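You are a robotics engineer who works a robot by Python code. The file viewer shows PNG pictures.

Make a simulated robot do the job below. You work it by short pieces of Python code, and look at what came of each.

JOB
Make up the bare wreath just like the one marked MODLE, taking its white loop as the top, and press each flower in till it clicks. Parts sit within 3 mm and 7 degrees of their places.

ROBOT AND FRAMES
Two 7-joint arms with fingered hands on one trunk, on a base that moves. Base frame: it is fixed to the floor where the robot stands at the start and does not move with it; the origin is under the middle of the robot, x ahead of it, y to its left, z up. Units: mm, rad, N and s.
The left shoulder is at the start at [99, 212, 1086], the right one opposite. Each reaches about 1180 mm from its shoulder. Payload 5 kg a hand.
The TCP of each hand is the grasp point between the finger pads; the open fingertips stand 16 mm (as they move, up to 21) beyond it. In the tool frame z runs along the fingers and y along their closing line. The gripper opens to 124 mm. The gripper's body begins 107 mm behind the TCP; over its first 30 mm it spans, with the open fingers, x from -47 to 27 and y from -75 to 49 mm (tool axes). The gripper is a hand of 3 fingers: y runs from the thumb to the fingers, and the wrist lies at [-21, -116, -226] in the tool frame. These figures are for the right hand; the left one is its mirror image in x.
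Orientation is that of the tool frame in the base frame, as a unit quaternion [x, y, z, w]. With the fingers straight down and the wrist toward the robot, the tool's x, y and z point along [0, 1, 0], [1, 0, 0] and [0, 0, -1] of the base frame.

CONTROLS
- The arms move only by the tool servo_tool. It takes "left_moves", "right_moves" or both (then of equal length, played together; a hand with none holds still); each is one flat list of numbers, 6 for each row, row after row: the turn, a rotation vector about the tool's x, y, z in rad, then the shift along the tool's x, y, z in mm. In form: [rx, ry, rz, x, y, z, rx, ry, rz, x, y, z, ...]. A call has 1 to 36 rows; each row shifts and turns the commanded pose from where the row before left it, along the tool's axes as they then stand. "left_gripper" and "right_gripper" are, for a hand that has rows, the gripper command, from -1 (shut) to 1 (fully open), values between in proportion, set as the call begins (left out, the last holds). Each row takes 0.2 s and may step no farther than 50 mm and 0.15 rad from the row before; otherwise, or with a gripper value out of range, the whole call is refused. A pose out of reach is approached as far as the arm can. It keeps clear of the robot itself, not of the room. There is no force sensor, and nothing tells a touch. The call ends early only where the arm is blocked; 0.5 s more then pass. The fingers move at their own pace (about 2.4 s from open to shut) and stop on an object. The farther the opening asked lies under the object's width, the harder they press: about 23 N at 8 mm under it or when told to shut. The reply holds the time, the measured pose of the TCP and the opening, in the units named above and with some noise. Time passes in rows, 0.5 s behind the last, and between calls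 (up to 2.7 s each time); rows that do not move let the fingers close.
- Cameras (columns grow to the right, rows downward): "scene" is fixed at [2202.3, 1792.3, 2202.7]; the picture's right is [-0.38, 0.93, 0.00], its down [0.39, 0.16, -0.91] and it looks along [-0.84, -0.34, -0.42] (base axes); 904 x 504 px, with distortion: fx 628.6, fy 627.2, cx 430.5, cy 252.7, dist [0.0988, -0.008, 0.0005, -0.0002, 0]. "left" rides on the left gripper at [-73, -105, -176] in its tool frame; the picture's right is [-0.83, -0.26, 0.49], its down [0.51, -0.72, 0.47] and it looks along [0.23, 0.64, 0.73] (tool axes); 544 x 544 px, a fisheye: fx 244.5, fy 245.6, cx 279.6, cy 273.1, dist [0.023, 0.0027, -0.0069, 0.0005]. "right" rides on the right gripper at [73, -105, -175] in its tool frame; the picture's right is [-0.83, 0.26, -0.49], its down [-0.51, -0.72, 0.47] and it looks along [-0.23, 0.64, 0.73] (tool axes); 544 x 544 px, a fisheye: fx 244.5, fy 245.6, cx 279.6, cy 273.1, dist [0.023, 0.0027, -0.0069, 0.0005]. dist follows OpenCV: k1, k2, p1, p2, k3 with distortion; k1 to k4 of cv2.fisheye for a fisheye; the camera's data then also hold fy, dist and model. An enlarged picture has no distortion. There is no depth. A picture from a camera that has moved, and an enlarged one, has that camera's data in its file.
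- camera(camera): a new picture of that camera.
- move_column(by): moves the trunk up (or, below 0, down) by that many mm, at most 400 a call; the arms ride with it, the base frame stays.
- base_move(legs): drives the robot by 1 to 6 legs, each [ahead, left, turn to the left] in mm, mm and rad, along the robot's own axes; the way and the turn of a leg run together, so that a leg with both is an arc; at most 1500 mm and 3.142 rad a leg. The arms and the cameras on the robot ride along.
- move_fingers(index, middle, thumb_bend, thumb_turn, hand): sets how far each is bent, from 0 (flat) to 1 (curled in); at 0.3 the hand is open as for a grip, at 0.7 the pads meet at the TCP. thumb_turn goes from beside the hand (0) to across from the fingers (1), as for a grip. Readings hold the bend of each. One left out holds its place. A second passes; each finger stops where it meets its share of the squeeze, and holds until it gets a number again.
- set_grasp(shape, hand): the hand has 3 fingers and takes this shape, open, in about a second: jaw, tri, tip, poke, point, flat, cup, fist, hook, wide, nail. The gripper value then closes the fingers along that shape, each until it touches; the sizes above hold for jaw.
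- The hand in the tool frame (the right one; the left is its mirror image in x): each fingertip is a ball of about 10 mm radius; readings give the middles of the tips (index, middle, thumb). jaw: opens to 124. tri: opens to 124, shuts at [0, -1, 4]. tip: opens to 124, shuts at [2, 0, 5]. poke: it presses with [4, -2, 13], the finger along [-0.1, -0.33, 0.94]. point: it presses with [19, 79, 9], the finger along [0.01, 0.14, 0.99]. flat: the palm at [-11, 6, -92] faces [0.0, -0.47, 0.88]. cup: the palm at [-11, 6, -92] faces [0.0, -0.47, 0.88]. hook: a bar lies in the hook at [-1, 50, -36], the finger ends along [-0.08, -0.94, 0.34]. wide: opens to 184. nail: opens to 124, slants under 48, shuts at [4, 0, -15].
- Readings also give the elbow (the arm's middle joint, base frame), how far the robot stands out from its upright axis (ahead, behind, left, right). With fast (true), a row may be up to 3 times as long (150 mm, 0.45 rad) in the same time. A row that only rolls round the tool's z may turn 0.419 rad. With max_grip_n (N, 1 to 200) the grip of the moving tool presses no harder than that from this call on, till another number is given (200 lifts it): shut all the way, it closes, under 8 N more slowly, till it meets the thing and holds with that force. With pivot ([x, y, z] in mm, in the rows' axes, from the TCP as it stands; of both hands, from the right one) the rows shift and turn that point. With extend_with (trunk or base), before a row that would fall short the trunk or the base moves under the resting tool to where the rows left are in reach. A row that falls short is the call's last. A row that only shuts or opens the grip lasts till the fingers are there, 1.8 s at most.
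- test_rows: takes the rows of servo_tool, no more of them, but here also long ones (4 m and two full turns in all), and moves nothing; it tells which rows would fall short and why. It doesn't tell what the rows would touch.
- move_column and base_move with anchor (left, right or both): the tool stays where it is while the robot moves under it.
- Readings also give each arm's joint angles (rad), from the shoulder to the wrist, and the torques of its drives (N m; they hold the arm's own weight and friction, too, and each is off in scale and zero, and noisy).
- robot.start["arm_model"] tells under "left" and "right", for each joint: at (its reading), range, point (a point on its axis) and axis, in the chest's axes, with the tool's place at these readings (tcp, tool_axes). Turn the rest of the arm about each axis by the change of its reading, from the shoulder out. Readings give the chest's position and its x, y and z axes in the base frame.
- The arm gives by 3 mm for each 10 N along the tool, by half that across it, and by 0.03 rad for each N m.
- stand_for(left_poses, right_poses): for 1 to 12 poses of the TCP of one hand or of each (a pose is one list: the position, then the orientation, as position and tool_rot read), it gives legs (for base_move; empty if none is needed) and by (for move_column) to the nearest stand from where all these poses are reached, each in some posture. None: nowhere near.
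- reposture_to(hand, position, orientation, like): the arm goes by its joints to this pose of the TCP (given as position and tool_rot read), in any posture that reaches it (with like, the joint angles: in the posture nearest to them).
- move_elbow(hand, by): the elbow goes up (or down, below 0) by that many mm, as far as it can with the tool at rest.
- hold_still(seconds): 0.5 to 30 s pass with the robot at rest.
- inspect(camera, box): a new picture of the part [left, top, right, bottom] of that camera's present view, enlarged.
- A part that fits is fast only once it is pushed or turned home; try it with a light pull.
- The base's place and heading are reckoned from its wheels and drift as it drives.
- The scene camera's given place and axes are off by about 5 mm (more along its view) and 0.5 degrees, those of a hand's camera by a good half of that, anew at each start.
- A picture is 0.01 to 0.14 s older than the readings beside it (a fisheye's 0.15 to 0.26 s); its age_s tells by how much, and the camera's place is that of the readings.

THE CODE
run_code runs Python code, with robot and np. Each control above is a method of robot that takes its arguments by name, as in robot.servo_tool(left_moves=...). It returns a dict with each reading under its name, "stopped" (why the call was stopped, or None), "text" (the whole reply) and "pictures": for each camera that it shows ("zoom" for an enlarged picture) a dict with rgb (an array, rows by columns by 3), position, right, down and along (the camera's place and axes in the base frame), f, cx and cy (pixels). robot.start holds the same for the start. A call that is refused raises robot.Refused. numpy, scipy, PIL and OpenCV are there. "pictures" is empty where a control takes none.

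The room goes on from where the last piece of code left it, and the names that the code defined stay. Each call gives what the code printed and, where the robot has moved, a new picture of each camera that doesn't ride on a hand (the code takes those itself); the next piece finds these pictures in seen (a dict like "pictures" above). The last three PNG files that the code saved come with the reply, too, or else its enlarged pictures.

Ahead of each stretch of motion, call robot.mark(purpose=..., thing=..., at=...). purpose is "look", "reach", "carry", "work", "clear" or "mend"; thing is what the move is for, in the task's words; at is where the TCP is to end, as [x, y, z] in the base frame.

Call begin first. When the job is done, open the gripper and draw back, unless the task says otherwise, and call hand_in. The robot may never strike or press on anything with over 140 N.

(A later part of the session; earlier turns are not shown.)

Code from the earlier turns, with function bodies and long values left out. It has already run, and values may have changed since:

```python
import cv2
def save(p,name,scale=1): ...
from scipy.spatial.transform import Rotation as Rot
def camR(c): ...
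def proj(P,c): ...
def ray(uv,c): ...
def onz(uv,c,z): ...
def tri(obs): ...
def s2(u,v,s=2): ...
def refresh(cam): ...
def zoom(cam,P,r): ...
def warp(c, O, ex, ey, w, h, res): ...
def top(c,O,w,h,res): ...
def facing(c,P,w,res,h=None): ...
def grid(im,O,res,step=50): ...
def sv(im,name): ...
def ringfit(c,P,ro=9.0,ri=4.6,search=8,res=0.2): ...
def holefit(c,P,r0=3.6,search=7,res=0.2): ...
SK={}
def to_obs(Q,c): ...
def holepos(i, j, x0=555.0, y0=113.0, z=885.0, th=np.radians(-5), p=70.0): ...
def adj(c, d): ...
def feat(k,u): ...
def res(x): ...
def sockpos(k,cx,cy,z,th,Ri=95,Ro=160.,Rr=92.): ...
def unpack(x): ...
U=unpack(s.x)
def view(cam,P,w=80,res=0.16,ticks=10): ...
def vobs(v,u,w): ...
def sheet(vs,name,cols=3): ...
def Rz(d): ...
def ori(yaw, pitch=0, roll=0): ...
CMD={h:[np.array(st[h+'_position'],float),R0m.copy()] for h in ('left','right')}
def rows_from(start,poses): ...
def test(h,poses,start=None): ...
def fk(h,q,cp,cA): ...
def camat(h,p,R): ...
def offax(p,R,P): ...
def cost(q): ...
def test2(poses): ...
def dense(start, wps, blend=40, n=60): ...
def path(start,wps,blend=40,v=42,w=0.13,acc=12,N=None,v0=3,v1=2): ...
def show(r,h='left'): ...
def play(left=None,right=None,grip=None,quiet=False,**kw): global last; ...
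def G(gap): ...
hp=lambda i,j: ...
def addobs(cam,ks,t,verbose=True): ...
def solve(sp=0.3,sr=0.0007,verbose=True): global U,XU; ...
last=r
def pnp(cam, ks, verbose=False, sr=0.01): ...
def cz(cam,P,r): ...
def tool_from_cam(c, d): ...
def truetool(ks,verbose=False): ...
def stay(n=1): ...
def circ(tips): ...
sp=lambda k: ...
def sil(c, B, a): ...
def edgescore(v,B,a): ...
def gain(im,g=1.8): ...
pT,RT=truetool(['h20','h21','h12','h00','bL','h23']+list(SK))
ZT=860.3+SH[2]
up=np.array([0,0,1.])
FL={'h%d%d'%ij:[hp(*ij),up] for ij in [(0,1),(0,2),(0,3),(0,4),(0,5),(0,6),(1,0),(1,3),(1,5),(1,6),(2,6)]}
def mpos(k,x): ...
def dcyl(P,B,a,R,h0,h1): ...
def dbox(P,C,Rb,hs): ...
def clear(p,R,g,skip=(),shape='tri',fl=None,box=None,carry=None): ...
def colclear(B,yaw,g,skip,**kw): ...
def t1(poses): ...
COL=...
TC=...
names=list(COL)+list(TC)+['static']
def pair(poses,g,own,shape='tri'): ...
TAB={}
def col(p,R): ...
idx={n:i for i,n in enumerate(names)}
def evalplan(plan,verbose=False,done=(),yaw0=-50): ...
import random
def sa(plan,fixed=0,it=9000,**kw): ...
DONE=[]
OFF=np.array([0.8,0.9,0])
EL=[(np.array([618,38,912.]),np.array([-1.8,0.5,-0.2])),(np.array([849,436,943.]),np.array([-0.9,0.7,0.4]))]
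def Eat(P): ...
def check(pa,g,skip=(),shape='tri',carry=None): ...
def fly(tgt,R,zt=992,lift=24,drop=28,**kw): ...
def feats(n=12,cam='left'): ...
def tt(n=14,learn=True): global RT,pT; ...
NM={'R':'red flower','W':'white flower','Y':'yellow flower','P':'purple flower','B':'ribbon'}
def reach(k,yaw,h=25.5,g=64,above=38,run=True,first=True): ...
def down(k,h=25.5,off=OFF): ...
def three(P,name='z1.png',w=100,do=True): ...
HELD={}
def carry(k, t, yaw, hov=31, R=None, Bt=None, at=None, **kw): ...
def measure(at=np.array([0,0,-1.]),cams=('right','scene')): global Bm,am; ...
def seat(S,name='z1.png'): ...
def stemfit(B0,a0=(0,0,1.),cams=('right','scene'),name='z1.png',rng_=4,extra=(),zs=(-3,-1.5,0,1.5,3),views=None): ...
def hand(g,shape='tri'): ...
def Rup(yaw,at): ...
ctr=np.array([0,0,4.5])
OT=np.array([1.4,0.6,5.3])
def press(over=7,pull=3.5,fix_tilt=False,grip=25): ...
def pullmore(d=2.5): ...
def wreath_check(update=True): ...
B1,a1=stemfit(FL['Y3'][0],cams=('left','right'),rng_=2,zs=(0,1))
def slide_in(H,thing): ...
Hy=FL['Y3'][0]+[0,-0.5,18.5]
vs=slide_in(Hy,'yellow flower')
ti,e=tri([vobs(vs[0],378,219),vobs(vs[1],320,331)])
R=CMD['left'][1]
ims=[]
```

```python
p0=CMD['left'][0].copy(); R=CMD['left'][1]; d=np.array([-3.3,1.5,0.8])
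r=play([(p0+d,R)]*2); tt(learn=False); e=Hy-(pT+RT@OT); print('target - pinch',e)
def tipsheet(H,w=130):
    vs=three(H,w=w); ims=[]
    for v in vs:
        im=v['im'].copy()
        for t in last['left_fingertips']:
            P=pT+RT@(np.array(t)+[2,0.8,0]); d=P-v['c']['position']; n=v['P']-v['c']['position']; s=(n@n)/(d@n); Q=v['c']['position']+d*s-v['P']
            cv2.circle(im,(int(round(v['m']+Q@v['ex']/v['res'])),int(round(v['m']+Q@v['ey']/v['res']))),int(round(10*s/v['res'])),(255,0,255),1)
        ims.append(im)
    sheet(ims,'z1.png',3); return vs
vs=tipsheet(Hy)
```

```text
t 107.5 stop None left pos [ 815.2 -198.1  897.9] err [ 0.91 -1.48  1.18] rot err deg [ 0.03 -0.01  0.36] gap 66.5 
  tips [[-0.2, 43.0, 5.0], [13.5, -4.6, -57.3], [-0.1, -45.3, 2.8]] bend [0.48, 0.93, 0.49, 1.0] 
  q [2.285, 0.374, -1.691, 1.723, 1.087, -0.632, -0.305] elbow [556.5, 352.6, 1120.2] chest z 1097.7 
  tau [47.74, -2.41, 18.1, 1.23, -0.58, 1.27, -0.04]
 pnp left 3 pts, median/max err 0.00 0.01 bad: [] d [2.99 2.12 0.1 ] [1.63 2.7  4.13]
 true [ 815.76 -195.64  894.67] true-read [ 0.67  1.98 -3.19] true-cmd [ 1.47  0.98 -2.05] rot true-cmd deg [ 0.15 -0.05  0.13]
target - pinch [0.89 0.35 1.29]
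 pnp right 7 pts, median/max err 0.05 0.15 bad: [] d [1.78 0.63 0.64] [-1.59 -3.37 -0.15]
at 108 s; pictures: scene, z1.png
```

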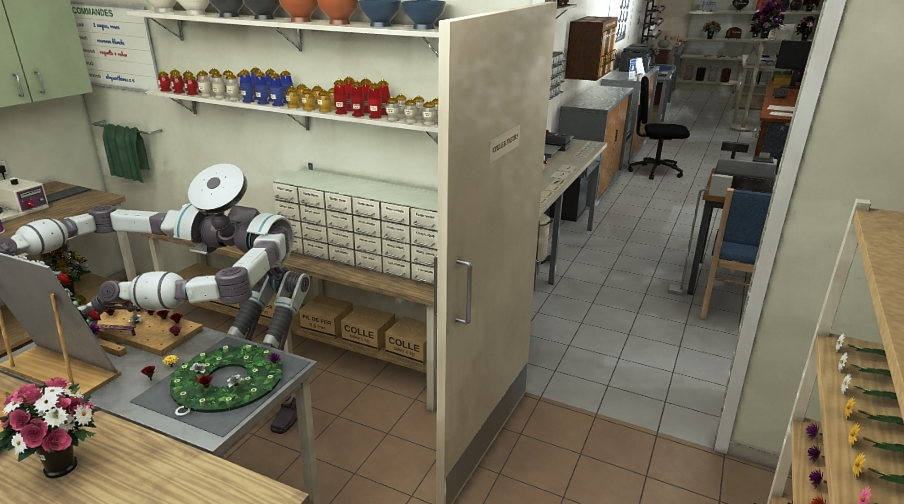

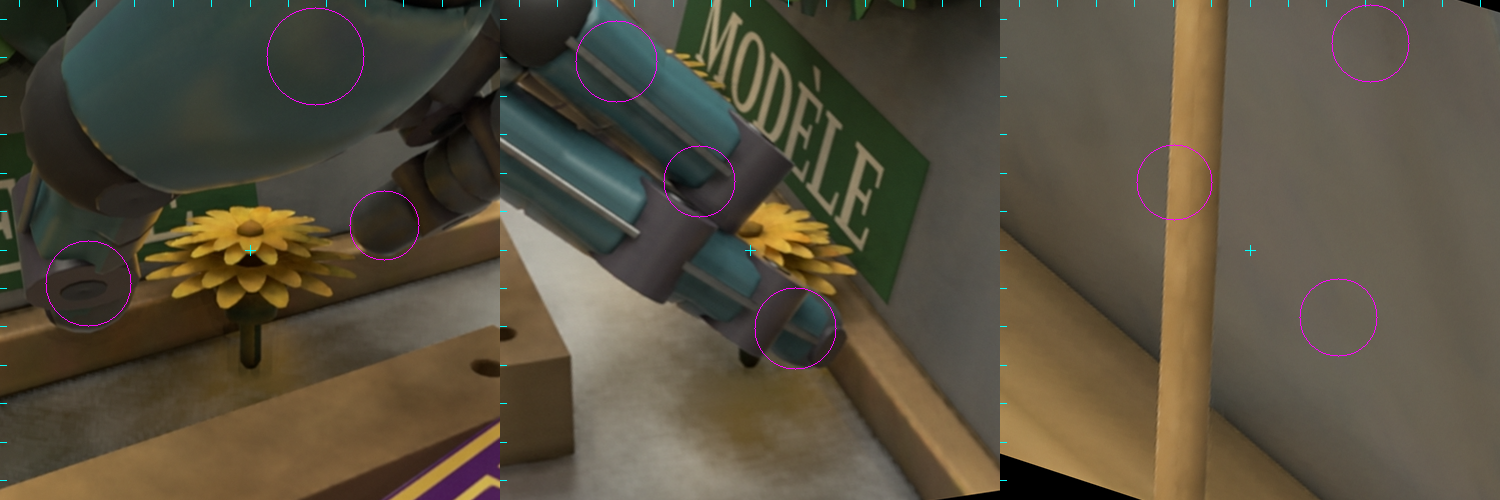

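```python
r=play(stay(3),grip=-1,max_grip_n=12); tt(learn=False); vs=tipsheet(Hy)
B1,a1=stemfit(FL['Y3'][0],cams=('left','right'),rng_=2,zs=(0,1,2),name='z2.png'); print(B1-FL['Y3'][0])
```

```text
t 109.7 stop None left pos [ 815.3 -198.1  898.1] err [ 1.01 -1.48  1.38] rot err deg [ 0.07 -0.01  0.25] gap 43.4 
  tips [[-0.5, 29.4, 5.8], [12.1, -4.4, -69.1], [0.4, -34.9, 4.1]] bend [0.56, 1.0, 0.56, 1.0] 
  q [2.286, 0.374, -1.693, 1.723, 1.089, -0.632, -0.307] elbow [556.5, 352.6, 1120.2] chest z 1097.7 
  tau [46.86, -1.11, 17.47, 2.53, -0.96, 1.0, 0.15]
 pnp left 3 pts, median/max err 0.01 0.01 bad: [] d [ 2.97  1.87 -1.04] [2.22 2.87 3.35]
 true [ 814.89 -195.03  895.34] true-read [-0.29  2.56 -2.81] true-cmd [ 0.6   1.6  -1.38] rot true-cmd deg [0.17 0.   0.1 ]
 pnp right 7 pts, median/max err 0.04 0.15 bad: [] d [1.28 0.9  0.07] [-1.05 -3.23 -0.43]
 stem: base [ 820.59 -196.97  874.21] tip [ 821.   -195.63  857.27] axis [-0.02 -0.08  1.  ] tilt deg [-1.38 -4.53] scores [1.95, 1.61]
[-0.6  -1.04 -0.32]
at 110 s; pictures: scene, z1.png, z2.png
```

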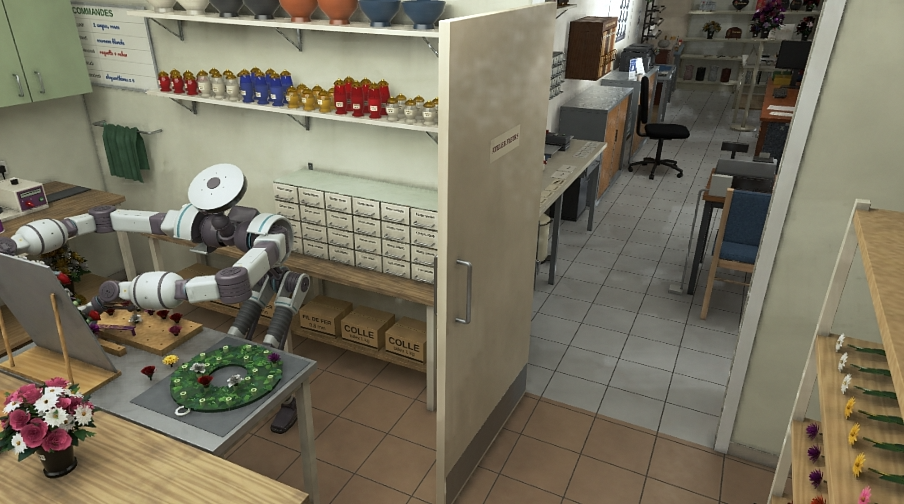

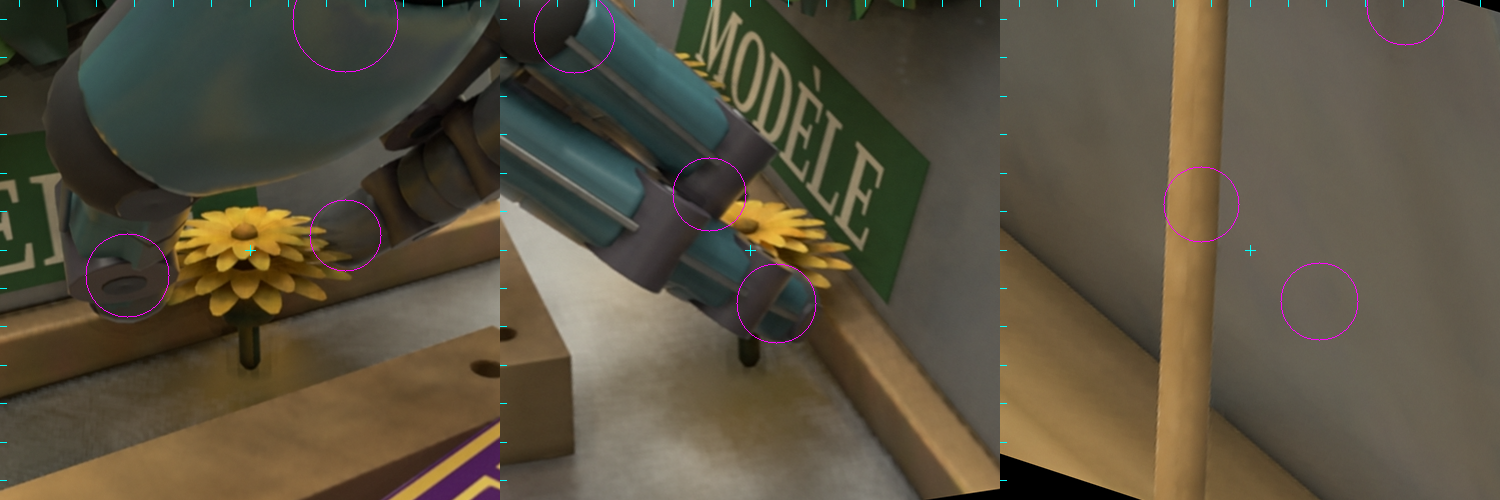

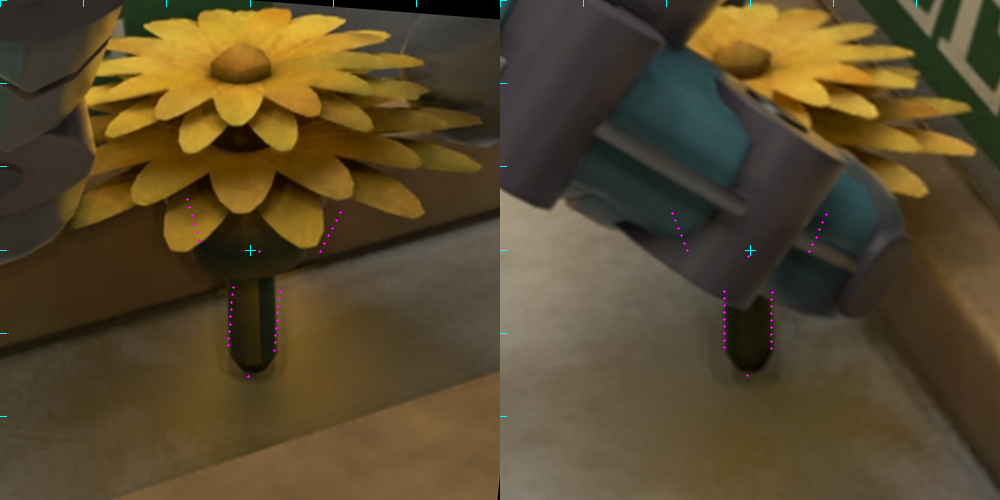

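```python
for t in ('i-120','i120'):
    print(t,[(y,min(clear(sp(t)+[0,0,18+dz]-ori(y,0,43)@ctr,ori(y,0,43),58,('wreath','table'),'tip') for dz in (0,20))[:2]) for y in (-35,-50,-65,-80,-95,-105)])
def carry_tilt(k,t,yaw,Bt,at,back=95,hov=34,run=True):
    R=Rup(yaw,at); p0,R1=CMD['left']; P=sp(t)+[0,0,hov]-R@Bt; tgt=P-np.array([-0.8,1,-0.5]); keep=FL.pop(k)
    q=p0-R1[:,2]*back+[-15,0,12]
    pa=path(CMD['left'],[(p0+[-4,0,11],R1),(q,R1),([tgt[0],tgt[1],1000],R),(tgt,R)],blend=[(6,6),(35,80),(80,42)],acc=10)
    cl=[clear(p,Q,44,('table',),'tip',carry=(Bt,at))[:2] for p,Q in pa]; print(cl); tx=t1(pa); print(tx)
    if not run or min(cl[1:])[0]<5 or 'short' in tx: FL[k]=keep; return
    HELD.update(k=k,t=t,Bt=Bt)
    robot.mark(purpose='carry',thing=NM[COL[k]],at=tgt.tolist())
    r=play(pa+[pa[-1]]); tt(learn=False); measure(at)
Bt=(np.array([820.7,-195.6,875])-pT)@RT; at=np.array([-0.02,0.02,1])@RT
carry_tilt('Y3','i-120',-80,Bt,at,run=False)
```

```text
i-120 [(-35, (-11.6, 'o-135')), (-50, (-13.0, 'o-135')), (-65, (-7.7, 'o-135')), (-80, (2.4, 'o-135')), (-95, (10.3, 'o-135')), (-105, (17.1, 'o-135'))]
i120 [(-35, (25.7, 'i60')), (-50, (36.5, 'i60')), (-65, (46.3, 'i60')), (-80, (56.4, 'i60')), (-95, (66.3, 'i60')), (-105, (61.0, 'i60'))]
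[(15.1, 'easel'), (23.3, 'model'), (22.6, 'bar'), (28.3, 'model'), (38.8, 'rib'), (41.1, 'rib'), (43.8, 'rib'), (46.9, 'rib'), (60.3, 'rib'), (63.5, 'board'), (64.1, 'board'), (65.2, 'board'), (52.4, 'Y_t'), (49.2, 'Y_t'), (61.3, 'Y_t'), (65.8, 'wreath'), (58.8, 'i60'), (63.3, 'i60'), (69.6, 'wreath'), (70.3, 'wreath'), (65.7, 'wreath'), (52.9, 'o-135'), (36.1, 'wreath'), (23.9, 'wreath'), (18.5, 'wreath')]
every row is in reach
at 110 s; pictures: scene
```

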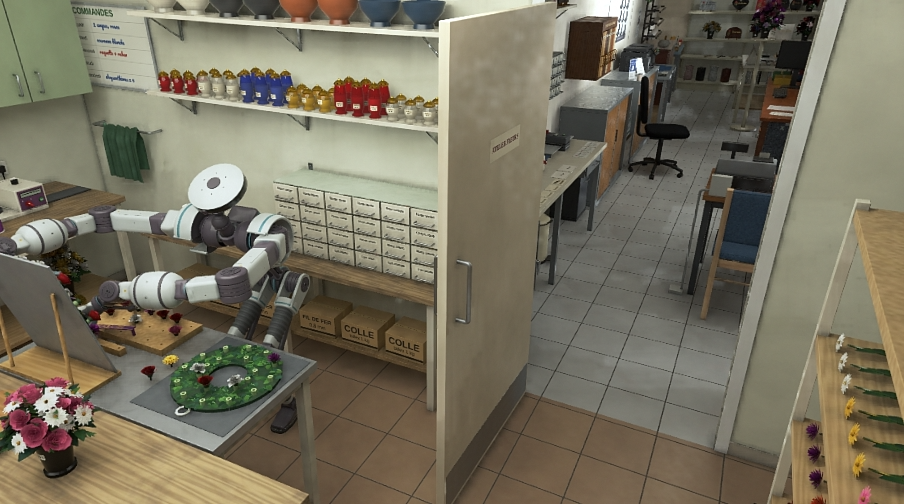

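```python
carry_tilt('Y3','i-120',-102,Bt,at)
```

```text
[(15.1, 'easel'), (23.4, 'model'), (22.6, 'bar'), (28.5, 'model'), (38.8, 'rib'), (41.1, 'rib'), (43.8, 'rib'), (46.9, 'rib'), (58.6, 'rib'), (63.5, 'board'), (64.1, 'board'), (65.2, 'board'), (52.5, 'Y_t'), (49.2, 'Y_t'), (61.3, 'Y_t'), (65.8, 'wreath'), (58.9, 'i60'), (63.3, 'i60'), (69.6, 'wreath'), (70.3, 'wreath'), (65.7, 'wreath'), (53.2, 'wreath'), (36.2, 'wreath'), (23.9, 'wreath'), (18.5, 'wreath')]
every row is in reach
t 115.4 stop None left pos [707.4 530.2 947.1] err [-1.21  0.69  1.3 ] rot err deg [-0.14  0.26  0.34] gap 0.0 
  tips [[-4.2, 6.1, 4.6], [12.0, -4.7, -68.7], [0.6, -8.8, 2.9]] bend [0.69, 0.99, 0.7, 1.0] 
  q [2.168, 1.517, -1.445, 1.644, 2.344, -1.134, -2.047] elbow [162.1, 687.4, 1092.3] chest z 1100.8 
  tau [23.39, -2.04, 15.12, 3.55, 0.57, 0.53, 0.09]
 pnp left 12 pts, median/max err 0.05 0.12 bad: [] d [ 2.32  3.52 -1.36] [1.82 2.05 4.53]
 true [708.61 533.53 945.66] true-read [ 1.33  3.59 -1.82] true-cmd [-0.    4.01 -0.14] rot true-cmd deg [0.14 0.14 0.17]
 pnp right 12 pts, median/max err 0.06 0.15 bad: [] d [1.25 1.02 0.12] [-0.94 -3.34 -0.35]
 stem: base [709.8  528.36 927.68] tip [709.07 527.51 910.72] axis [0.04 0.05 1.  ] tilt deg [2.47 2.87] scores [0.52, 1.28]
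 tip-socket [-4.11 -2.36 19.88] in tool [-10.18   5.21  14.85]
at 115 s; pictures: scene, z1.png
```

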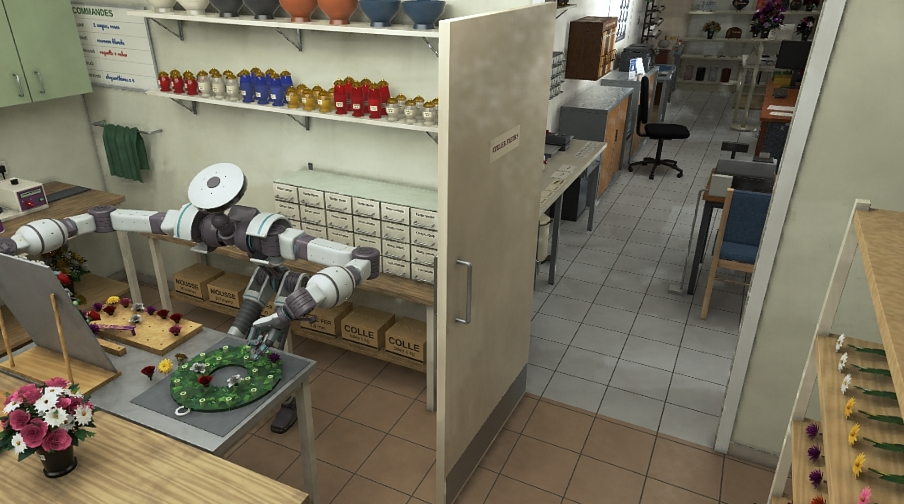

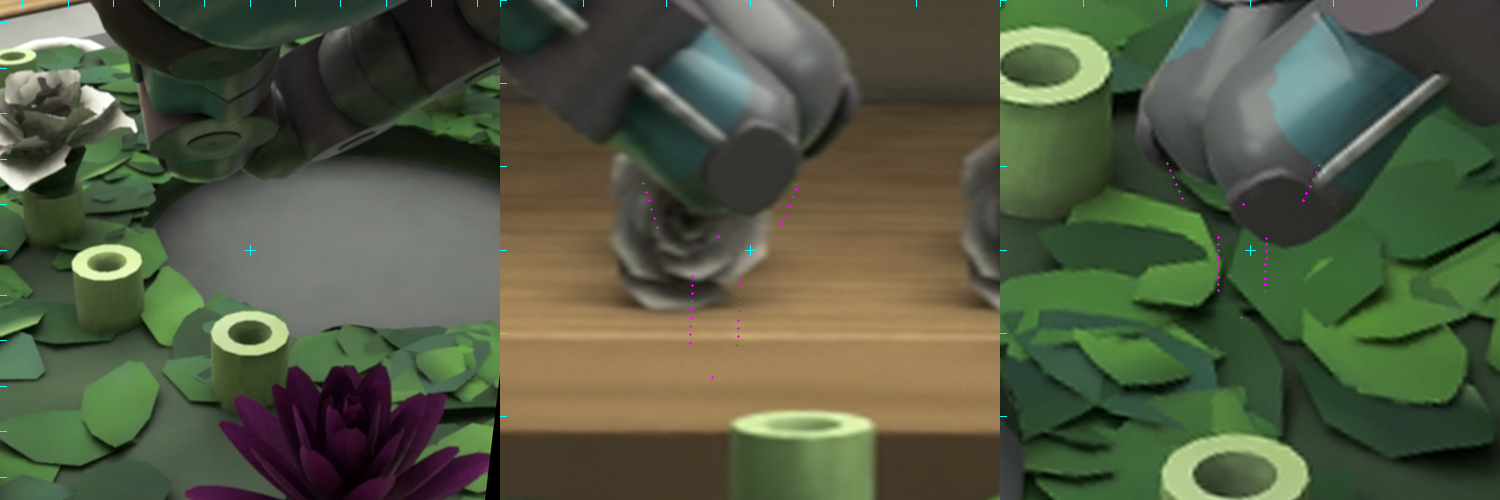

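```python
v1=view('scene',[760,200,885],260,0.35); v2=view('right',[760,200,885],260,0.35); sheet([v1,v2],'z1.png',2)
save(refresh('left'),'l.png',1.6); save(refresh('right'),'r.png',1.6)
```

```text
at 115 s; pictures: z1.png, l.png, r.png
```

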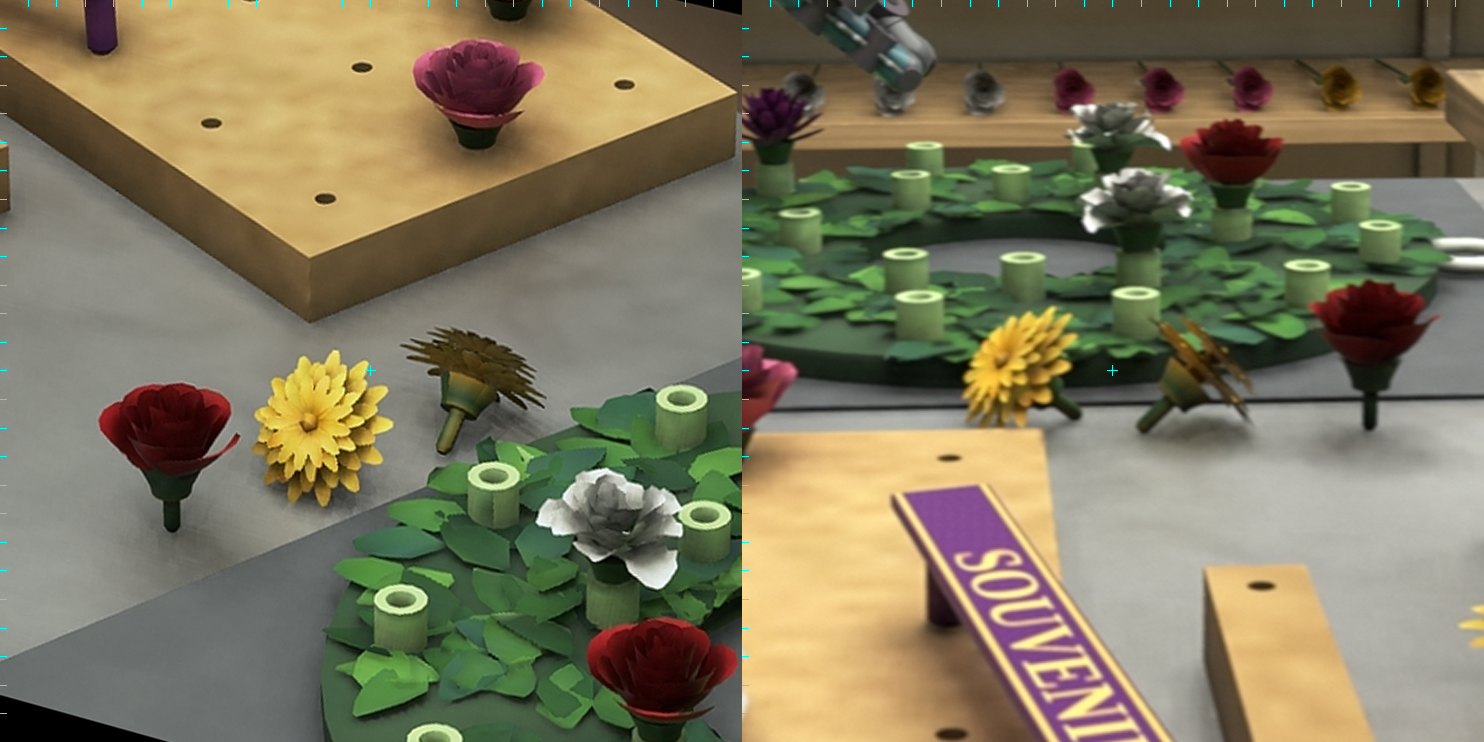

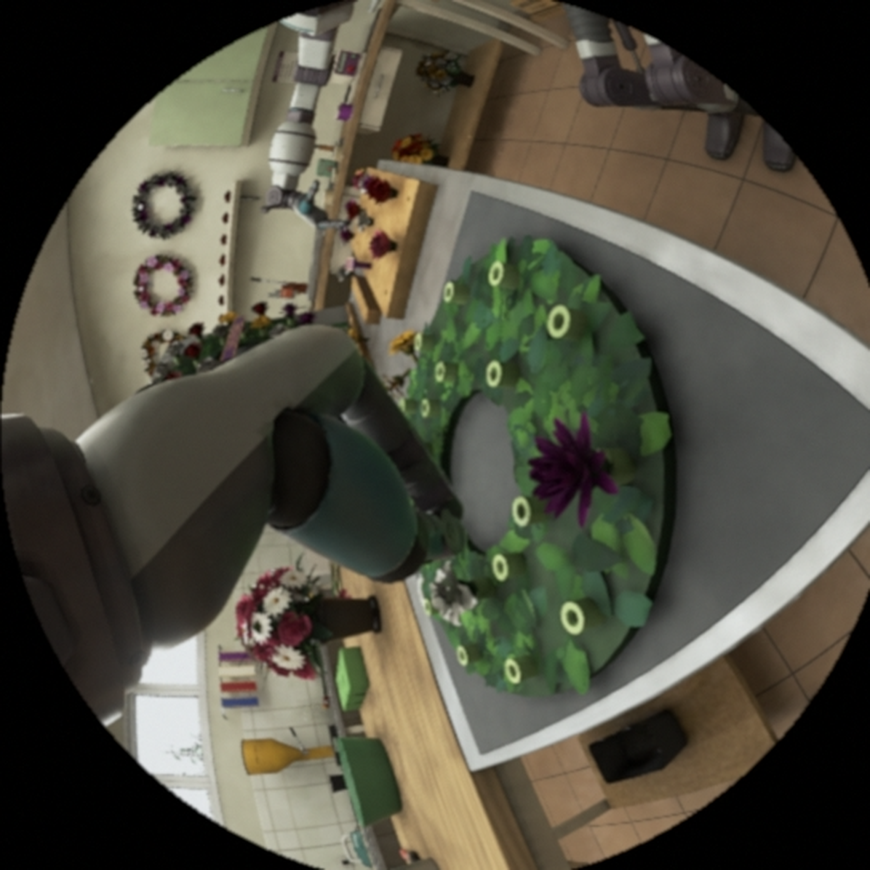

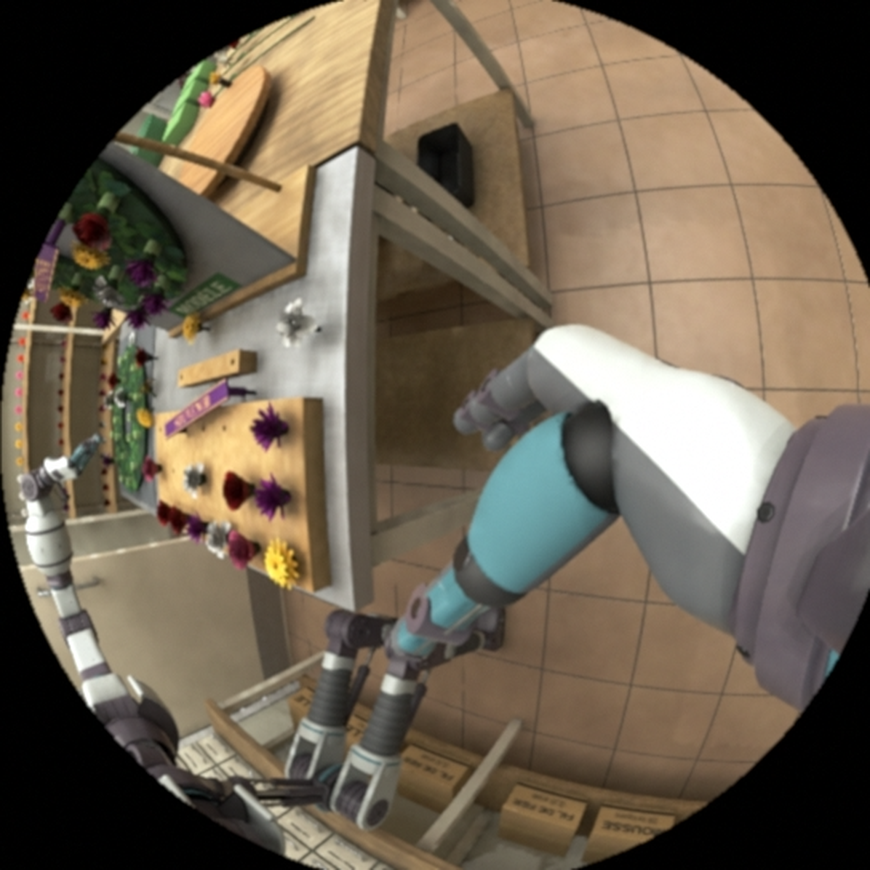

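```python
HELD.clear()
tA=tri([vobs(v1,443,448),vobs(v2,1078-742,414)]); print(tA)
tB=onz(*vobs(v2,1144-742,427),ZT+2.5); print(tB)
VA=[view(c,[742,222,880],80) for c in('right','scene')]; VB=[view(c,[790,212,880],80) for c in('right','scene')]
sheet(VA+VB,'z1.png',2)
```

```text
(array([751.1 , 227.43, 861.64]), [0.5, 0.5])
[772.71 208.98 861.04]
at 115 s; pictures: z1.png
```

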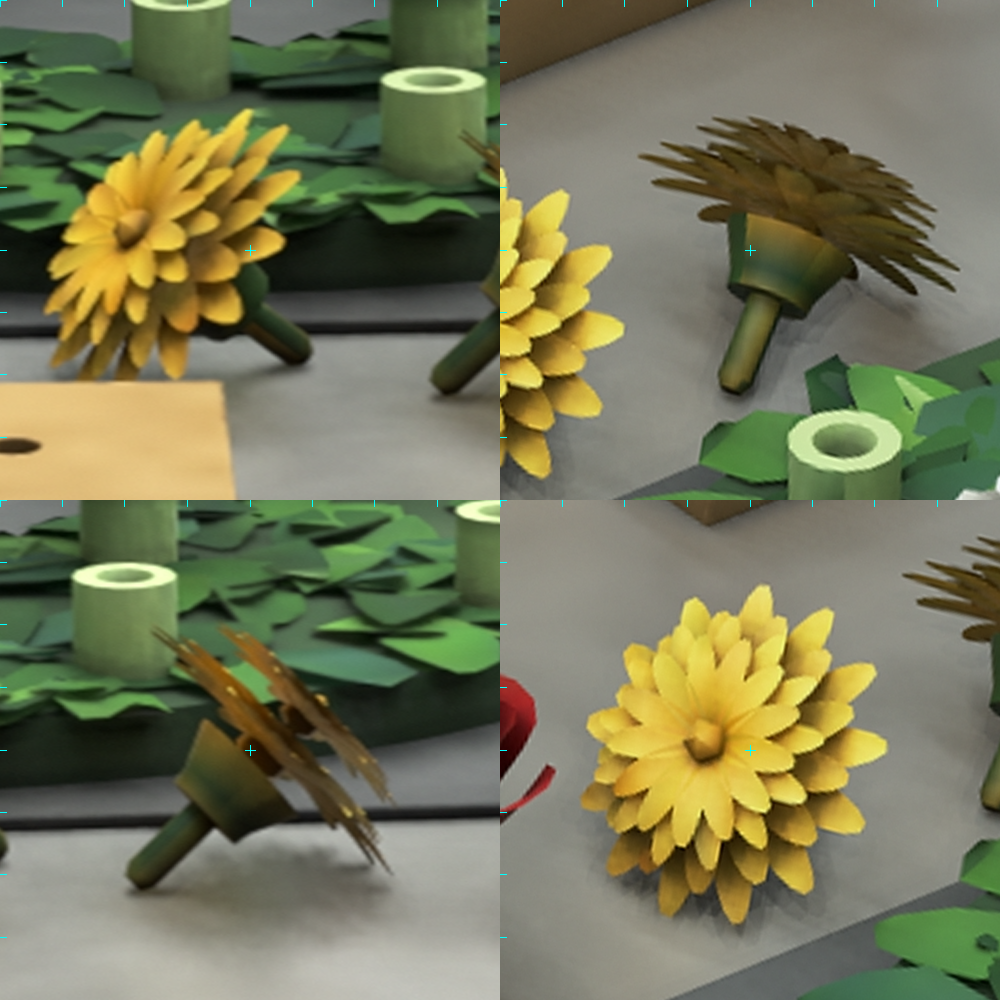

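```python
tA=tri([vobs(VA[0],297,350),vobs(VA[1],235,376)]); bA=onz(*vobs(VA[0],130,229),885); print(tA)
# the button lies 38.5 from the tip point along the axis
def along_ray(o,P0,L):
    d=ray(*o); p=o[1]['position']; t=(P0-p)@d; h=np.linalg.norm(p+t*d-P0); s=np.sqrt(max(L*L-h*h,0)); return p+(t-s)*d,p+(t+s)*d
print([ (q-tA[0])/38.5 for q in along_ray(vobs(VA[0],130,229),tA[0],38.5)])
aA=(along_ray(vobs(VA[0],130,229),tA[0],38.5)[0]-tA[0])/38.5
BA,aA=stemfit(tA[0]+14.8*aA,aA,rng_=1,zs=(-1,0,1),name='z1.png')
bB=tri([vobs(VB[0],322,205),vobs(VB[1],205,240)]); print(bB); tB=onz(*vobs(VB[0],142,374),ZT+2.6); aB=(bB[0]-tB); print(np.linalg.norm(aB),tB); aB/=np.linalg.norm(aB)
BB,aB=stemfit(tB+14.8*aB,aB,rng_=1,zs=(-1,0,1),name='z2.png',cams=('right',))
for a_ in (aA,aB): print('az',np.degrees(np.arctan2(a_[1],a_[0])),'el',np.degrees(np.arcsin(a_[2])))
```

```text
(array([750.12, 226.96, 861.62]), [0.3, 0.3])
[array([-0.73, -0.28,  0.63]), array([-0.62,  0.7 ,  0.35])]
 stem: base [739.39 223.28 870.02] tip [751.92 227.62 859.38] axis [-0.74 -0.26  0.63] tilt deg [-42.23 -14.62] scores [2.05, 2.8]
(array([801.51, 213.44, 886.78]), [0.7, 0.7])
39.41470435168824 [771.95 208.78 861.14]
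 stem: base [781.95 210.71 870.62] tip [770.05 208.38 858.7 ] axis [0.7  0.14 0.7 ] tilt deg [40.09  7.88] scores [2.14]
az -160.90350750349825 el 38.74211648939148
az 11.121601539827212 el 44.516443013173884
at 115 s; pictures: z1.png, z2.png
```

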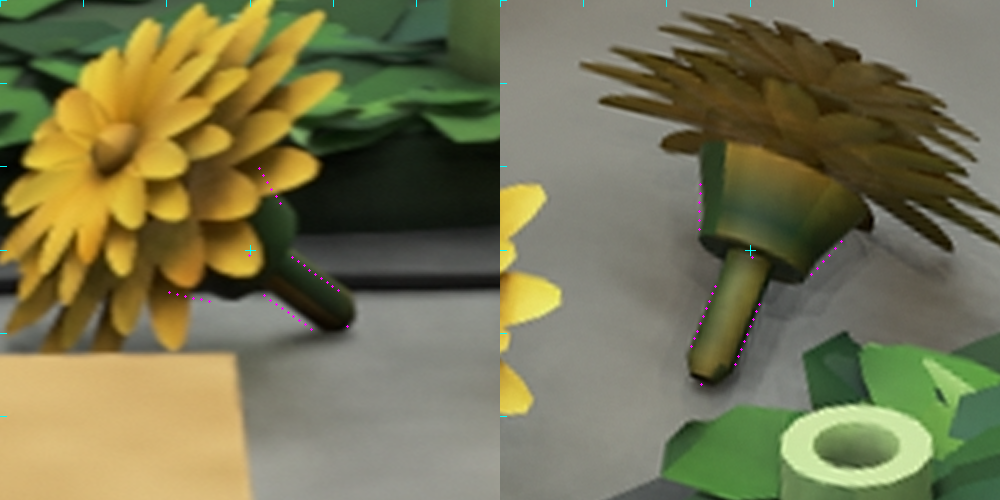

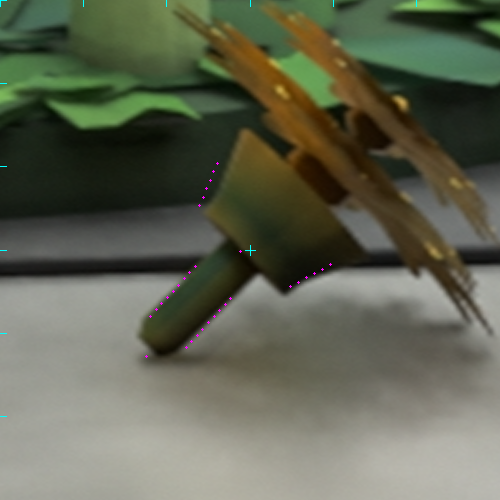

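```python
def axis_of(az,el): az,el=np.radians([az,el]); return np.array([np.cos(el)*np.cos(az),np.cos(el)*np.sin(az),np.sin(el)])
FL.pop('Y_t',None); FL.pop('Y3',None)
FL['YA']=[np.array([739.2,223.1,870.7]),axis_of(-160.5,39.5)]; FL['YB']=[np.array([783.2,210.6,870.7]),axis_of(9,39.5)]
_clear0=clear
def clear(p,R,g,skip=(),shape='tri',fl=None,box=None,carry=None):
    best=_clear0(p,R,g,tuple(skip)+('wreath',),shape,fl,box,carry)
    if 'wreath' in skip: return best
    Sx=hand(g,shape); P=p+Sx[:,:3]@R.T; rad=Sx[:,3]
    if carry is not None: P=np.vstack([P,p+R@(carry[0]-14*carry[1])]); rad=np.r_[rad,3]
    for n,d in [('foam',dcyl(P,U['w'][:3],up,188,-30,-17))]+[('sock '+k,dcyl(P,sp(k),up,9,-18,0)) for k in SK]:
        d=d-rad; i=int(d.argmin())
        if d[i]<best[0]: best=(round(float(d[i]),1),n,i)
    return best
OC=np.array([0.8,0.8,4.7])
for k,yaw,sg in (('YA',-70.5,1),('YB',-81,-1)):
    B,a=FL[k]
    for th in (30,40,50.5):
        R=ori(yaw,0,sg*th); p=B+20.5*a-R@ctr
        print(k,th,'phi',np.degrees(np.arccos(-R[:,2]@a)).round(1),min(clear(p-R[:,2]*s,R,62,(k,'R_t','table')) for s in (0,15,30,50)),clear(p,R,62,(k,'R_t')),t1([(CMD['left'][0]+[0,0,60],CMD['left'][1]),(p-R[:,2]*80,R),(p,R)])[:90])
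print([(y,colclear(FL['R_t'][0],y,66,('R_t','table'))) for y in (-100,-90,-80,-70,-60)])
for rol in (35,38,41):
    print(rol,[(yaw,min(clear(FL['Y2'][0]+[0,0,19.5]-ori(yaw,0,rol)@ctr-ori(yaw,0,rol)[:,2]*s,ori(yaw,0,rol),62,('Y2','table')) for s in (0,15,30,50))) for yaw in (-106,-103,-100,-97)])
```

```text
YA 30 phi 20.5 (0.7, 'foam', 14) (0.7, 'foam', 14) every row is in reach
YA 40 phi 10.5 (0.7, 'foam', 14) (0.7, 'foam', 14) every row is in reach
YA 50.5 phi 0.0 (0.7, 'foam', 14) (0.7, 'foam', 14) every row is in reach
YB 30 phi 20.5 (1.6, 'foam', 14) (1.6, 'foam', 14) every row is in reach
YB 40 phi 10.5 (1.5, 'foam', 14) (1.5, 'foam', 14) every row is in reach
code83:20: RuntimeWarning: invalid value encountered in arccos
  print(k,th,'phi',np.degrees(np.arccos(-R[:,2]@a)).round(1),min(clear(p-R[:,2]*s,R,62,(k,'R_t','table')) for s in (0,15,30,50)),clear(p,R,62,(k,'R_t')),t1([(CMD['left'][0]+[0,0,60],CMD['left'][1]),(p-R[:,2]*80,R),(p,R)])[:90])
YB 50.5 phi nan (1.5, 'foam', 14) (1.5, 'foam', 14) left hand would fall short: row 2 (row 2: joint 5, 6 at its end (1 is at the shoulder); sh
[(-100, (24.9, 'YB', 0)), (-90, (30.7, 'YB', 14)), (-80, (24.3, 'YB', 14)), (-70, (18.0, 'YB', 14)), (-60, (12.3, 'YB', 14))]
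35 [(-106, (11.1, 'easel', 14)), (-103, (13.2, 'easel', 14)), (-100, (10.3, 'model', 11)), (-97, (7.8, 'model', 11))]
38 [(-106, (11.2, 'easel', 14)), (-103, (13.2, 'easel', 14)), (-100, (13.1, 'model', 11)), (-97, (10.4, 'model', 11))]
41 [(-106, (11.2, 'easel', 14)), (-103, (13.2, 'easel', 14)), (-100, (14.5, 'easel', 7)), (-97, (12.4, 'easel', 7))]
at 115 s; pictures: scene
```

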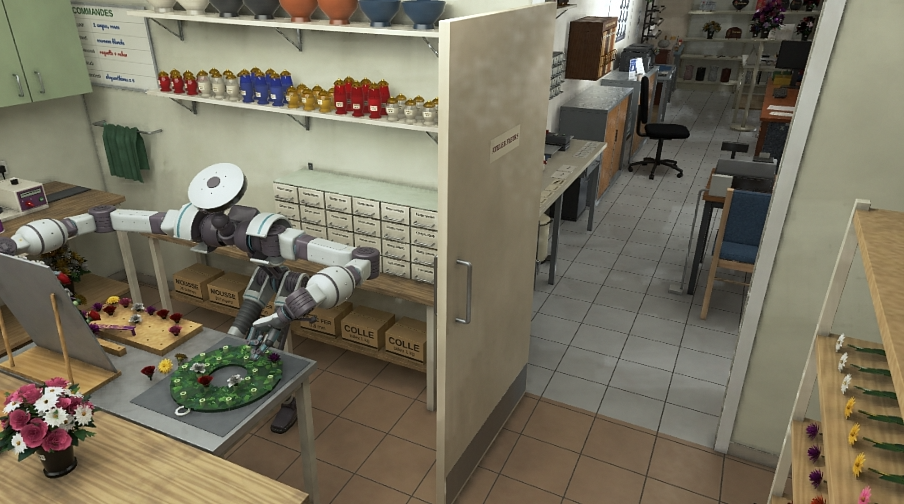

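```python
GR={}
for k,yaw,sg in (('YA',-70.5,1),('YB',-81,-1)):
    B,a=FL[k]; out=[]
    for th in (28,33,38):
      for sig in (-20,-15,-10,-5,5,10,15,20):
        R=Rot.from_rotvec(a*np.radians(sig)).as_matrix()@ori(yaw,0,sg*th); p=B+21*a-R@ctr
        out.append((min(clear(p-R[:,2]*s,R,61,(k,'R_t')) for s in (0,15,30,50)),th,sig,R))
    out.sort(key=lambda o:-o[0][0]); print(k,[o[:3] for o in out[:6]])
    GR[k]=[o for o in out if o[1]==33][0][3]
# tables for the planner
for k in ('Y_t','Y3'): COL.pop(k+'x',None)
COL['YA']='Y'; COL['YB']='Y'
DONE_=list(DONE)+[('Y_t','static'),('Y3','static')]
TAB['i120','Y']=(np.arange(-110,-49,7.5),np.array([pair(col(sp('i120')+[0,0,19]-ori(y,0,38)@ctr,ori(y,0,38)),54,'i120') for y in np.arange(-110,-49,7.5)])) if False else TAB['i120','Y']
TAB['Y_t']=(np.array([-75.]),np.full((1,len(names)),99.)); TAB['Y3_']=TAB['Y_t']
def ev(plan,verbose=False):
    return evalplan(plan,verbose,done=list(DONE)+[('Y3','static')],yaw0=-100)
idx['Y3_']=idx['Y3']; COL['Y3_']='Y'
best=[]
for tr in ('o45','o-45','o105','o-105'):
  for ty in (('i-120','o-75','i120','o75'),('o-75','i-120','i120','o75'),('i-120','o75','i120','o-75')):
    head=[('R_t',tr),('Y3_',ty[0]),('Y_t',ty[1])]
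    us={s for s,t in DONE+head}|{'Y3','Y2','h06','YA','YB'}; ut={t for s,t in DONE+head}|set(ty); rest=[('Y2',ty[2]),('h06',ty[3])]
    for c in 'WRPB': rest+=list(zip([k for k in COL if COL[k]==c and k not in us],[k for k in TC if TC[k]==c and k not in ut]))
    random.seed(1); best.append(sa(head+rest,fixed=3,it=4000,done=list(DONE)+[('Y3','static')],yaw0=-100))
best.sort(key=lambda x:x[0])
for c,pl in best[:3]:
    v=ev(pl,True); print(round(c)); print('\n'.join(str(v[i:i+2]) for i in range(0,len(v),2)))
```

```text
YA [((3.5, 'foam', 14), 28, -5), ((3.4, 'foam', 14), 33, -5), ((3.4, 'foam', 14), 38, -5), ((3.3, 'table', 0), 28, -10), ((2.3, 'table', 0), 33, -10), ((1.5, 'table', 0), 38, -10)]
YB [((4.5, 'foam', 14), 28, 5), ((4.5, 'foam', 14), 33, 5), ((4.1, 'table', 7), 38, 5), ((3.3, 'table', 7), 28, 10), ((2.3, 'table', 7), 33, 10), ((1.5, 'table', 7), 38, 10)]
291
[('R_t', -80.0, 36.6), ('o45', -80.0, 18.6)]
[('Y3_', -75.0, 99.0), ('i-120', -72.5, 13.0)]
[('Y_t', -75.0, 99.0), ('o-75', 17.5, 17.0)]
[('h04', 2.5, 15.5), ('o15', 2.5, 12.7)]
[('h02', -12.5, 15.3), ('o-105', -50.0, 7.0)]
[('h01', -50.0, 59.0), ('o105', -50.0, 68.9)]
[('h26', -50.0, 12.9), ('o-165', -50.0, 45.8)]
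[('h16', -50.0, 12.7), ('o165', -57.5, 17.5)]
[('h15', -80.0, 35.7), ('o-45', -80.0, 23.1)]
[('h13', -80.0, 35.7), ('i180', -87.5, 16.1)]
[('h03', -87.5, 44.1), ('o135', -95.0, 12.7)]
[('Y2', -100.0, 14.0), ('o75', -65.0, 11.8)]
[('h06', -42.5, 18.8), ('i120', -35.0, 7.6)]
[('W5', -35.0, 53.4), ('o-15', -27.5, 17.5)]
[('rib', 9.4, 50.4), ('ribT', -4.85, 15.5)]
291
[('R_t', -80.0, 36.6), ('o-45', -80.0, 23.2)]
[('Y3_', -75.0, 99.0), ('i-120', -72.5, 13.0)]
[('Y_t', -75.0, 99.0), ('o-75', 17.5, 17.0)]
[('h02', 17.5, 18.2), ('o45', 17.5, 16.7)]
[('h04', 2.5, 15.5), ('o15', 2.5, 12.7)]
[('h01', -50.0, 59.0), ('o-105', -50.0, 7.0)]
[('h26', -50.0, 12.9), ('o-165', -50.0, 45.8)]
[('h16', -50.0, 12.7), ('o165', -57.5, 17.5)]
[('h15', -80.0, 35.7), ('o105', -80.0, 66.9)]
[('h13', -80.0, 35.7), ('i180', -87.5, 16.1)]
[('h03', -87.5, 44.1), ('o135', -95.0, 12.7)]
[('Y2', -100.0, 14.0), ('o75', -65.0, 11.8)]
[('h06', -42.5, 18.8), ('i120', -35.0, 7.6)]
[('W5', -35.0, 53.4), ('o-15', -27.5, 17.5)]
[('rib', 9.4, 50.4), ('ribT', -4.85, 15.5)]
300
[('R_t', -80.0, 36.6), ('o-105', -80.0, 29.8)]
[('Y3_', -75.0, 99.0), ('i-120', -65.0, 7.4)]
[('Y_t', -75.0, 99.0), ('o-75', 25.0, 12.5)]
[('h04', 2.5, 15.5), ('o15', 2.5, 12.7)]
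[('h02', -12.5, 15.3), ('o105', -50.0, 68.9)]
[('h26', -50.0, 12.9), ('o-165', -50.0, 45.8)]
[('h16', -50.0, 12.7), ('o165', -57.5, 17.5)]
[('h15', -80.0, 35.7), ('o-45', -80.0, 23.1)]
[('h01', -80.0, 43.8), ('o45', -80.0, 18.6)]
[('h13', -80.0, 35.7), ('i180', -87.5, 16.1)]
[('h03', -87.5, 44.1), ('o135', -95.0, 12.7)]
[('Y2', -100.0, 14.0), ('o75', -65.0, 11.8)]
[('h06', -42.5, 18.8), ('i120', -35.0, 7.6)]
[('W5', -35.0, 53.4), ('o-15', -27.5, 17.5)]
[('rib', 9.4, 50.4), ('ribT', -4.85, 15.5)]
at 115 s; pictures: none, as the robot has not moved
```

```python
best=[]
for tr in ('o45','o-45'):
  for ty in (('i-120','i120','o75','o-75'),('i-120','o75','i120','o-75')):
    head=[('R_t',tr),('Y3_',ty[0]),('Y_t',ty[1])]
    us={s for s,t in DONE+head}|{'Y3','Y2','h06','YA','YB'}; ut={t for s,t in DONE+head}|set(ty); rest=[('Y2',ty[2]),('h06',ty[3])]
    for c in 'WRPB': rest+=list(zip([k for k in COL if COL[k]==c and k not in us],[k for k in TC if TC[k]==c and k not in ut]))
    for seed in (1,2):
        random.seed(seed); best.append(sa(head+rest,fixed=3,it=7000,done=list(DONE)+[('Y3','static')],yaw0=-100))
best.sort(key=lambda x:x[0])
for c,pl in best[:3]:
    v=ev(pl,True); print(round(c)); print('\n'.join(str(v[i:i+2]) for i in range(0,len(v),2)))
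```

```text
241
[('R_t', -80.0, 36.6), ('o-45', -80.0, 23.2)]
[('Y3_', -75.0, 99.0), ('i-120', -72.5, 13.0)]
[('Y_t', -75.0, 99.0), ('i120', 32.5, 12.9)]
[('h26', 40.0, 12.7), ('o-165', 2.5, 17.3)]
[('h02', 2.5, 29.1), ('o105', 2.5, 27.0)]
[('h04', 2.5, 15.5), ('i180', 2.5, 12.7)]
[('h16', -50.0, 12.7), ('o165', -57.5, 17.5)]
[('h15', -80.0, 35.7), ('o45', -80.0, 18.6)]
[('h03', -80.0, 23.7), ('o135', -95.0, 12.7)]
[('Y2', -100.0, 14.0), ('o75', -65.0, 11.8)]
[('h01', -65.0, 60.6), ('o-105', -35.0, 17.6)]
[('W5', -35.0, 53.4), ('o-15', -27.5, 17.5)]
[('rib', 9.4, 28.3), ('ribT', -4.85, 15.5)]
[('h13', 2.5, 98.1), ('o15', 10.0, 18.3)]
[('h06', 10.0, 23.7), ('o-75', 25.0, 12.5)]
241
[('R_t', -80.0, 36.6), ('o45', -80.0, 18.6)]
[('Y3_', -75.0, 99.0), ('i-120', -72.5, 13.0)]
[('Y_t', -75.0, 99.0), ('i120', 32.5, 12.9)]
[('h26', 40.0, 12.7), ('o-165', 2.5, 17.3)]
[('h02', 2.5, 29.1), ('o105', 2.5, 27.0)]
[('h04', 2.5, 15.5), ('i180', 2.5, 12.7)]
[('W5', 2.5, 27.2), ('o15', 2.5, 12.7)]
[('h16', -50.0, 12.7), ('o165', -57.5, 17.5)]
[('h15', -80.0, 35.7), ('o-45', -80.0, 23.2)]
[('h03', -80.0, 23.7), ('o135', -95.0, 12.7)]
[('Y2', -100.0, 14.0), ('o75', -65.0, 11.8)]
[('h13', -65.0, 32.9), ('o-15', -27.5, 17.5)]
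[('h01', -27.5, 43.3), ('o-105', -27.5, 21.3)]
[('rib', 9.4, 50.4), ('ribT', -4.85, 15.5)]
[('h06', 2.5, 29.1), ('o-75', 25.0, 12.5)]
247
[('R_t', -80.0, 36.6), ('o-45', -80.0, 23.2)]
[('Y3_', -75.0, 99.0), ('i-120', -72.5, 13.0)]
[('Y_t', -75.0, 99.0), ('i120', 32.5, 12.9)]
[('h26', 40.0, 12.7), ('o-165', 2.5, 17.3)]
[('h02', 2.5, 29.1), ('o105', 2.5, 27.0)]
[('W5', 2.5, 27.2), ('i180', 2.5, 12.7)]
[('h01', -12.5, 29.9), ('o-105', -12.5, 17.7)]
[('h04', -12.5, 15.3), ('o-15', -27.5, 17.5)]
[('h16', -50.0, 12.7), ('o165', -57.5, 17.5)]
[('h03', -80.0, 23.7), ('o135', -95.0, 12.7)]
[('h15', -95.0, 22.2), ('o45', -95.0, 30.0)]
[('Y2', -100.0, 14.0), ('o75', -65.0, 11.8)]
[('h13', -65.0, 32.9), ('o15', 2.5, 12.7)]
[('rib', 9.4, 50.4), ('ribT', -4.85, 15.5)]
[('h06', 2.5, 29.1), ('o-75', 25.0, 12.5)]
at 115 s; pictures: none, as the robot has not moved
```

```python
robot.mark(purpose='reach',thing='red flower',at=(FL['R_t'][0]+[0,0,25]).tolist())
print(clear(*CMD['left'],124,('table',)))
r=robot.set_grasp(shape='tri',hand='left')
EL+= [(np.array([800,108,930.]),np.array([-0.5,-1.3,0.3]))]
def Eat(P,yaw=None):
    w=np.array([1/(np.linalg.norm((P-p)[:2])**2+80**2)**1.5*1.03**i for i,(p,e) in enumerate(EL)]); return (w[:,None]*np.array([e for p,e in EL])).sum(0)/w.sum()
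def Eyaw(R):  # camera-based tool minus command, as seen so far
    return np.array([0.6,0.2,0.3])-R@np.array([2.2,1.2,0])
for y in (-100,-50,-20,58): print(y,Eyaw(ori(y)))
def reach(k,yaw,h=25.5,g=64,above=38,run=True,first=True):
    R=ori(yaw); P=FL[k][0]+[0,0,h+above]-R@OFF; tgt=P-Eyaw(R)
    pa=fly(tgt,R,zt=max(988,CMD['left'][0][2]+30),drop=5,lift=24 if first else 0); c=check(pa[1:],g,skip=('table',)); tx=t1(pa)
    if c<3 or not run or 'short' in tx: print(tx); return
    robot.mark(purpose='reach',thing=NM[COL[k]],at=(tgt-[0,0,above]).tolist())
    r=play((stay(1) if first else [])+pa+[pa[-1]],grip=G(g+1.4)); tt(learn=False)
    print(' flower in tool',(FL[k][0]-pT)@RT)
def down(k,h=25.0,off=OFF):
    R=CMD['left'][1]; P=FL[k][0]+[0,0,h]-R@off; d=P-pT; p0=CMD['left'][0].copy()
    dxy=d*[1,1,0]; pa=[(p0+dxy*a+[0,0,d[2]*b],R) for a,b in ((0.8,0.1),(1,0.33),(1,0.62),(1,0.87),(1,1),(1,1))]
    robot.mark(purpose='reach',thing=NM[COL[k]],at=(p0+d).tolist())
    r=play(pa); tt(learn=False); print(' flower in tool',(FL[k][0]-pT)@RT)
reach('R_t',-86,g=66,first=False)
vs=three(FL['R_t'][0]+[0,0,30],w=150)
```

```text
(35.8, 'sock i180', 0)
-100 [-1.36  1.76  0.3 ]
-50 [-1.86 -0.29  0.3 ]
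-20 [-1.28 -1.46  0.3 ]
58 [ 1.83 -1.98  0.3 ]
 rows 14 min clearance (20.6, 'R_t', 14) at row 13
t 119.8 stop None left pos [854.1 201.5 940.5] err [0.47 1.1  2.76] rot err deg [0.23 0.01 0.13] gap 68.5 
  tips [[-12.0, 44.6, 4.6], [11.7, 43.5, 5.3], [0.3, -44.9, 4.6]] bend [0.48, 0.48, 0.48, 1.0] 
  q [2.281, 0.749, -1.548, 1.285, 2.143, -1.302, -1.011] elbow [470.0, 510.7, 1122.9] chest z 1101.6 
  tau [49.15, -2.82, 16.28, 2.77, 0.85, 0.79, -0.05]
 pnp left 12 pts, median/max err 0.04 0.11 bad: [] d [-1.03  1.89 -2.37] [0.09 2.19 2.79]
 true [853.9  202.99 940.  ] true-read [0.79 2.74 1.19] true-cmd [0.26 2.59 2.26] rot true-cmd deg [ 0.18 -0.04 -0.15]
 flower in tool [-1.28  2.31 65.46]
 pnp right 12 pts, median/max err 0.07 0.17 bad: [] d [ 1.16  1.02 -0.12] [-0.73 -3.18 -0.51]
at 120 s; pictures: scene, z1.png
```

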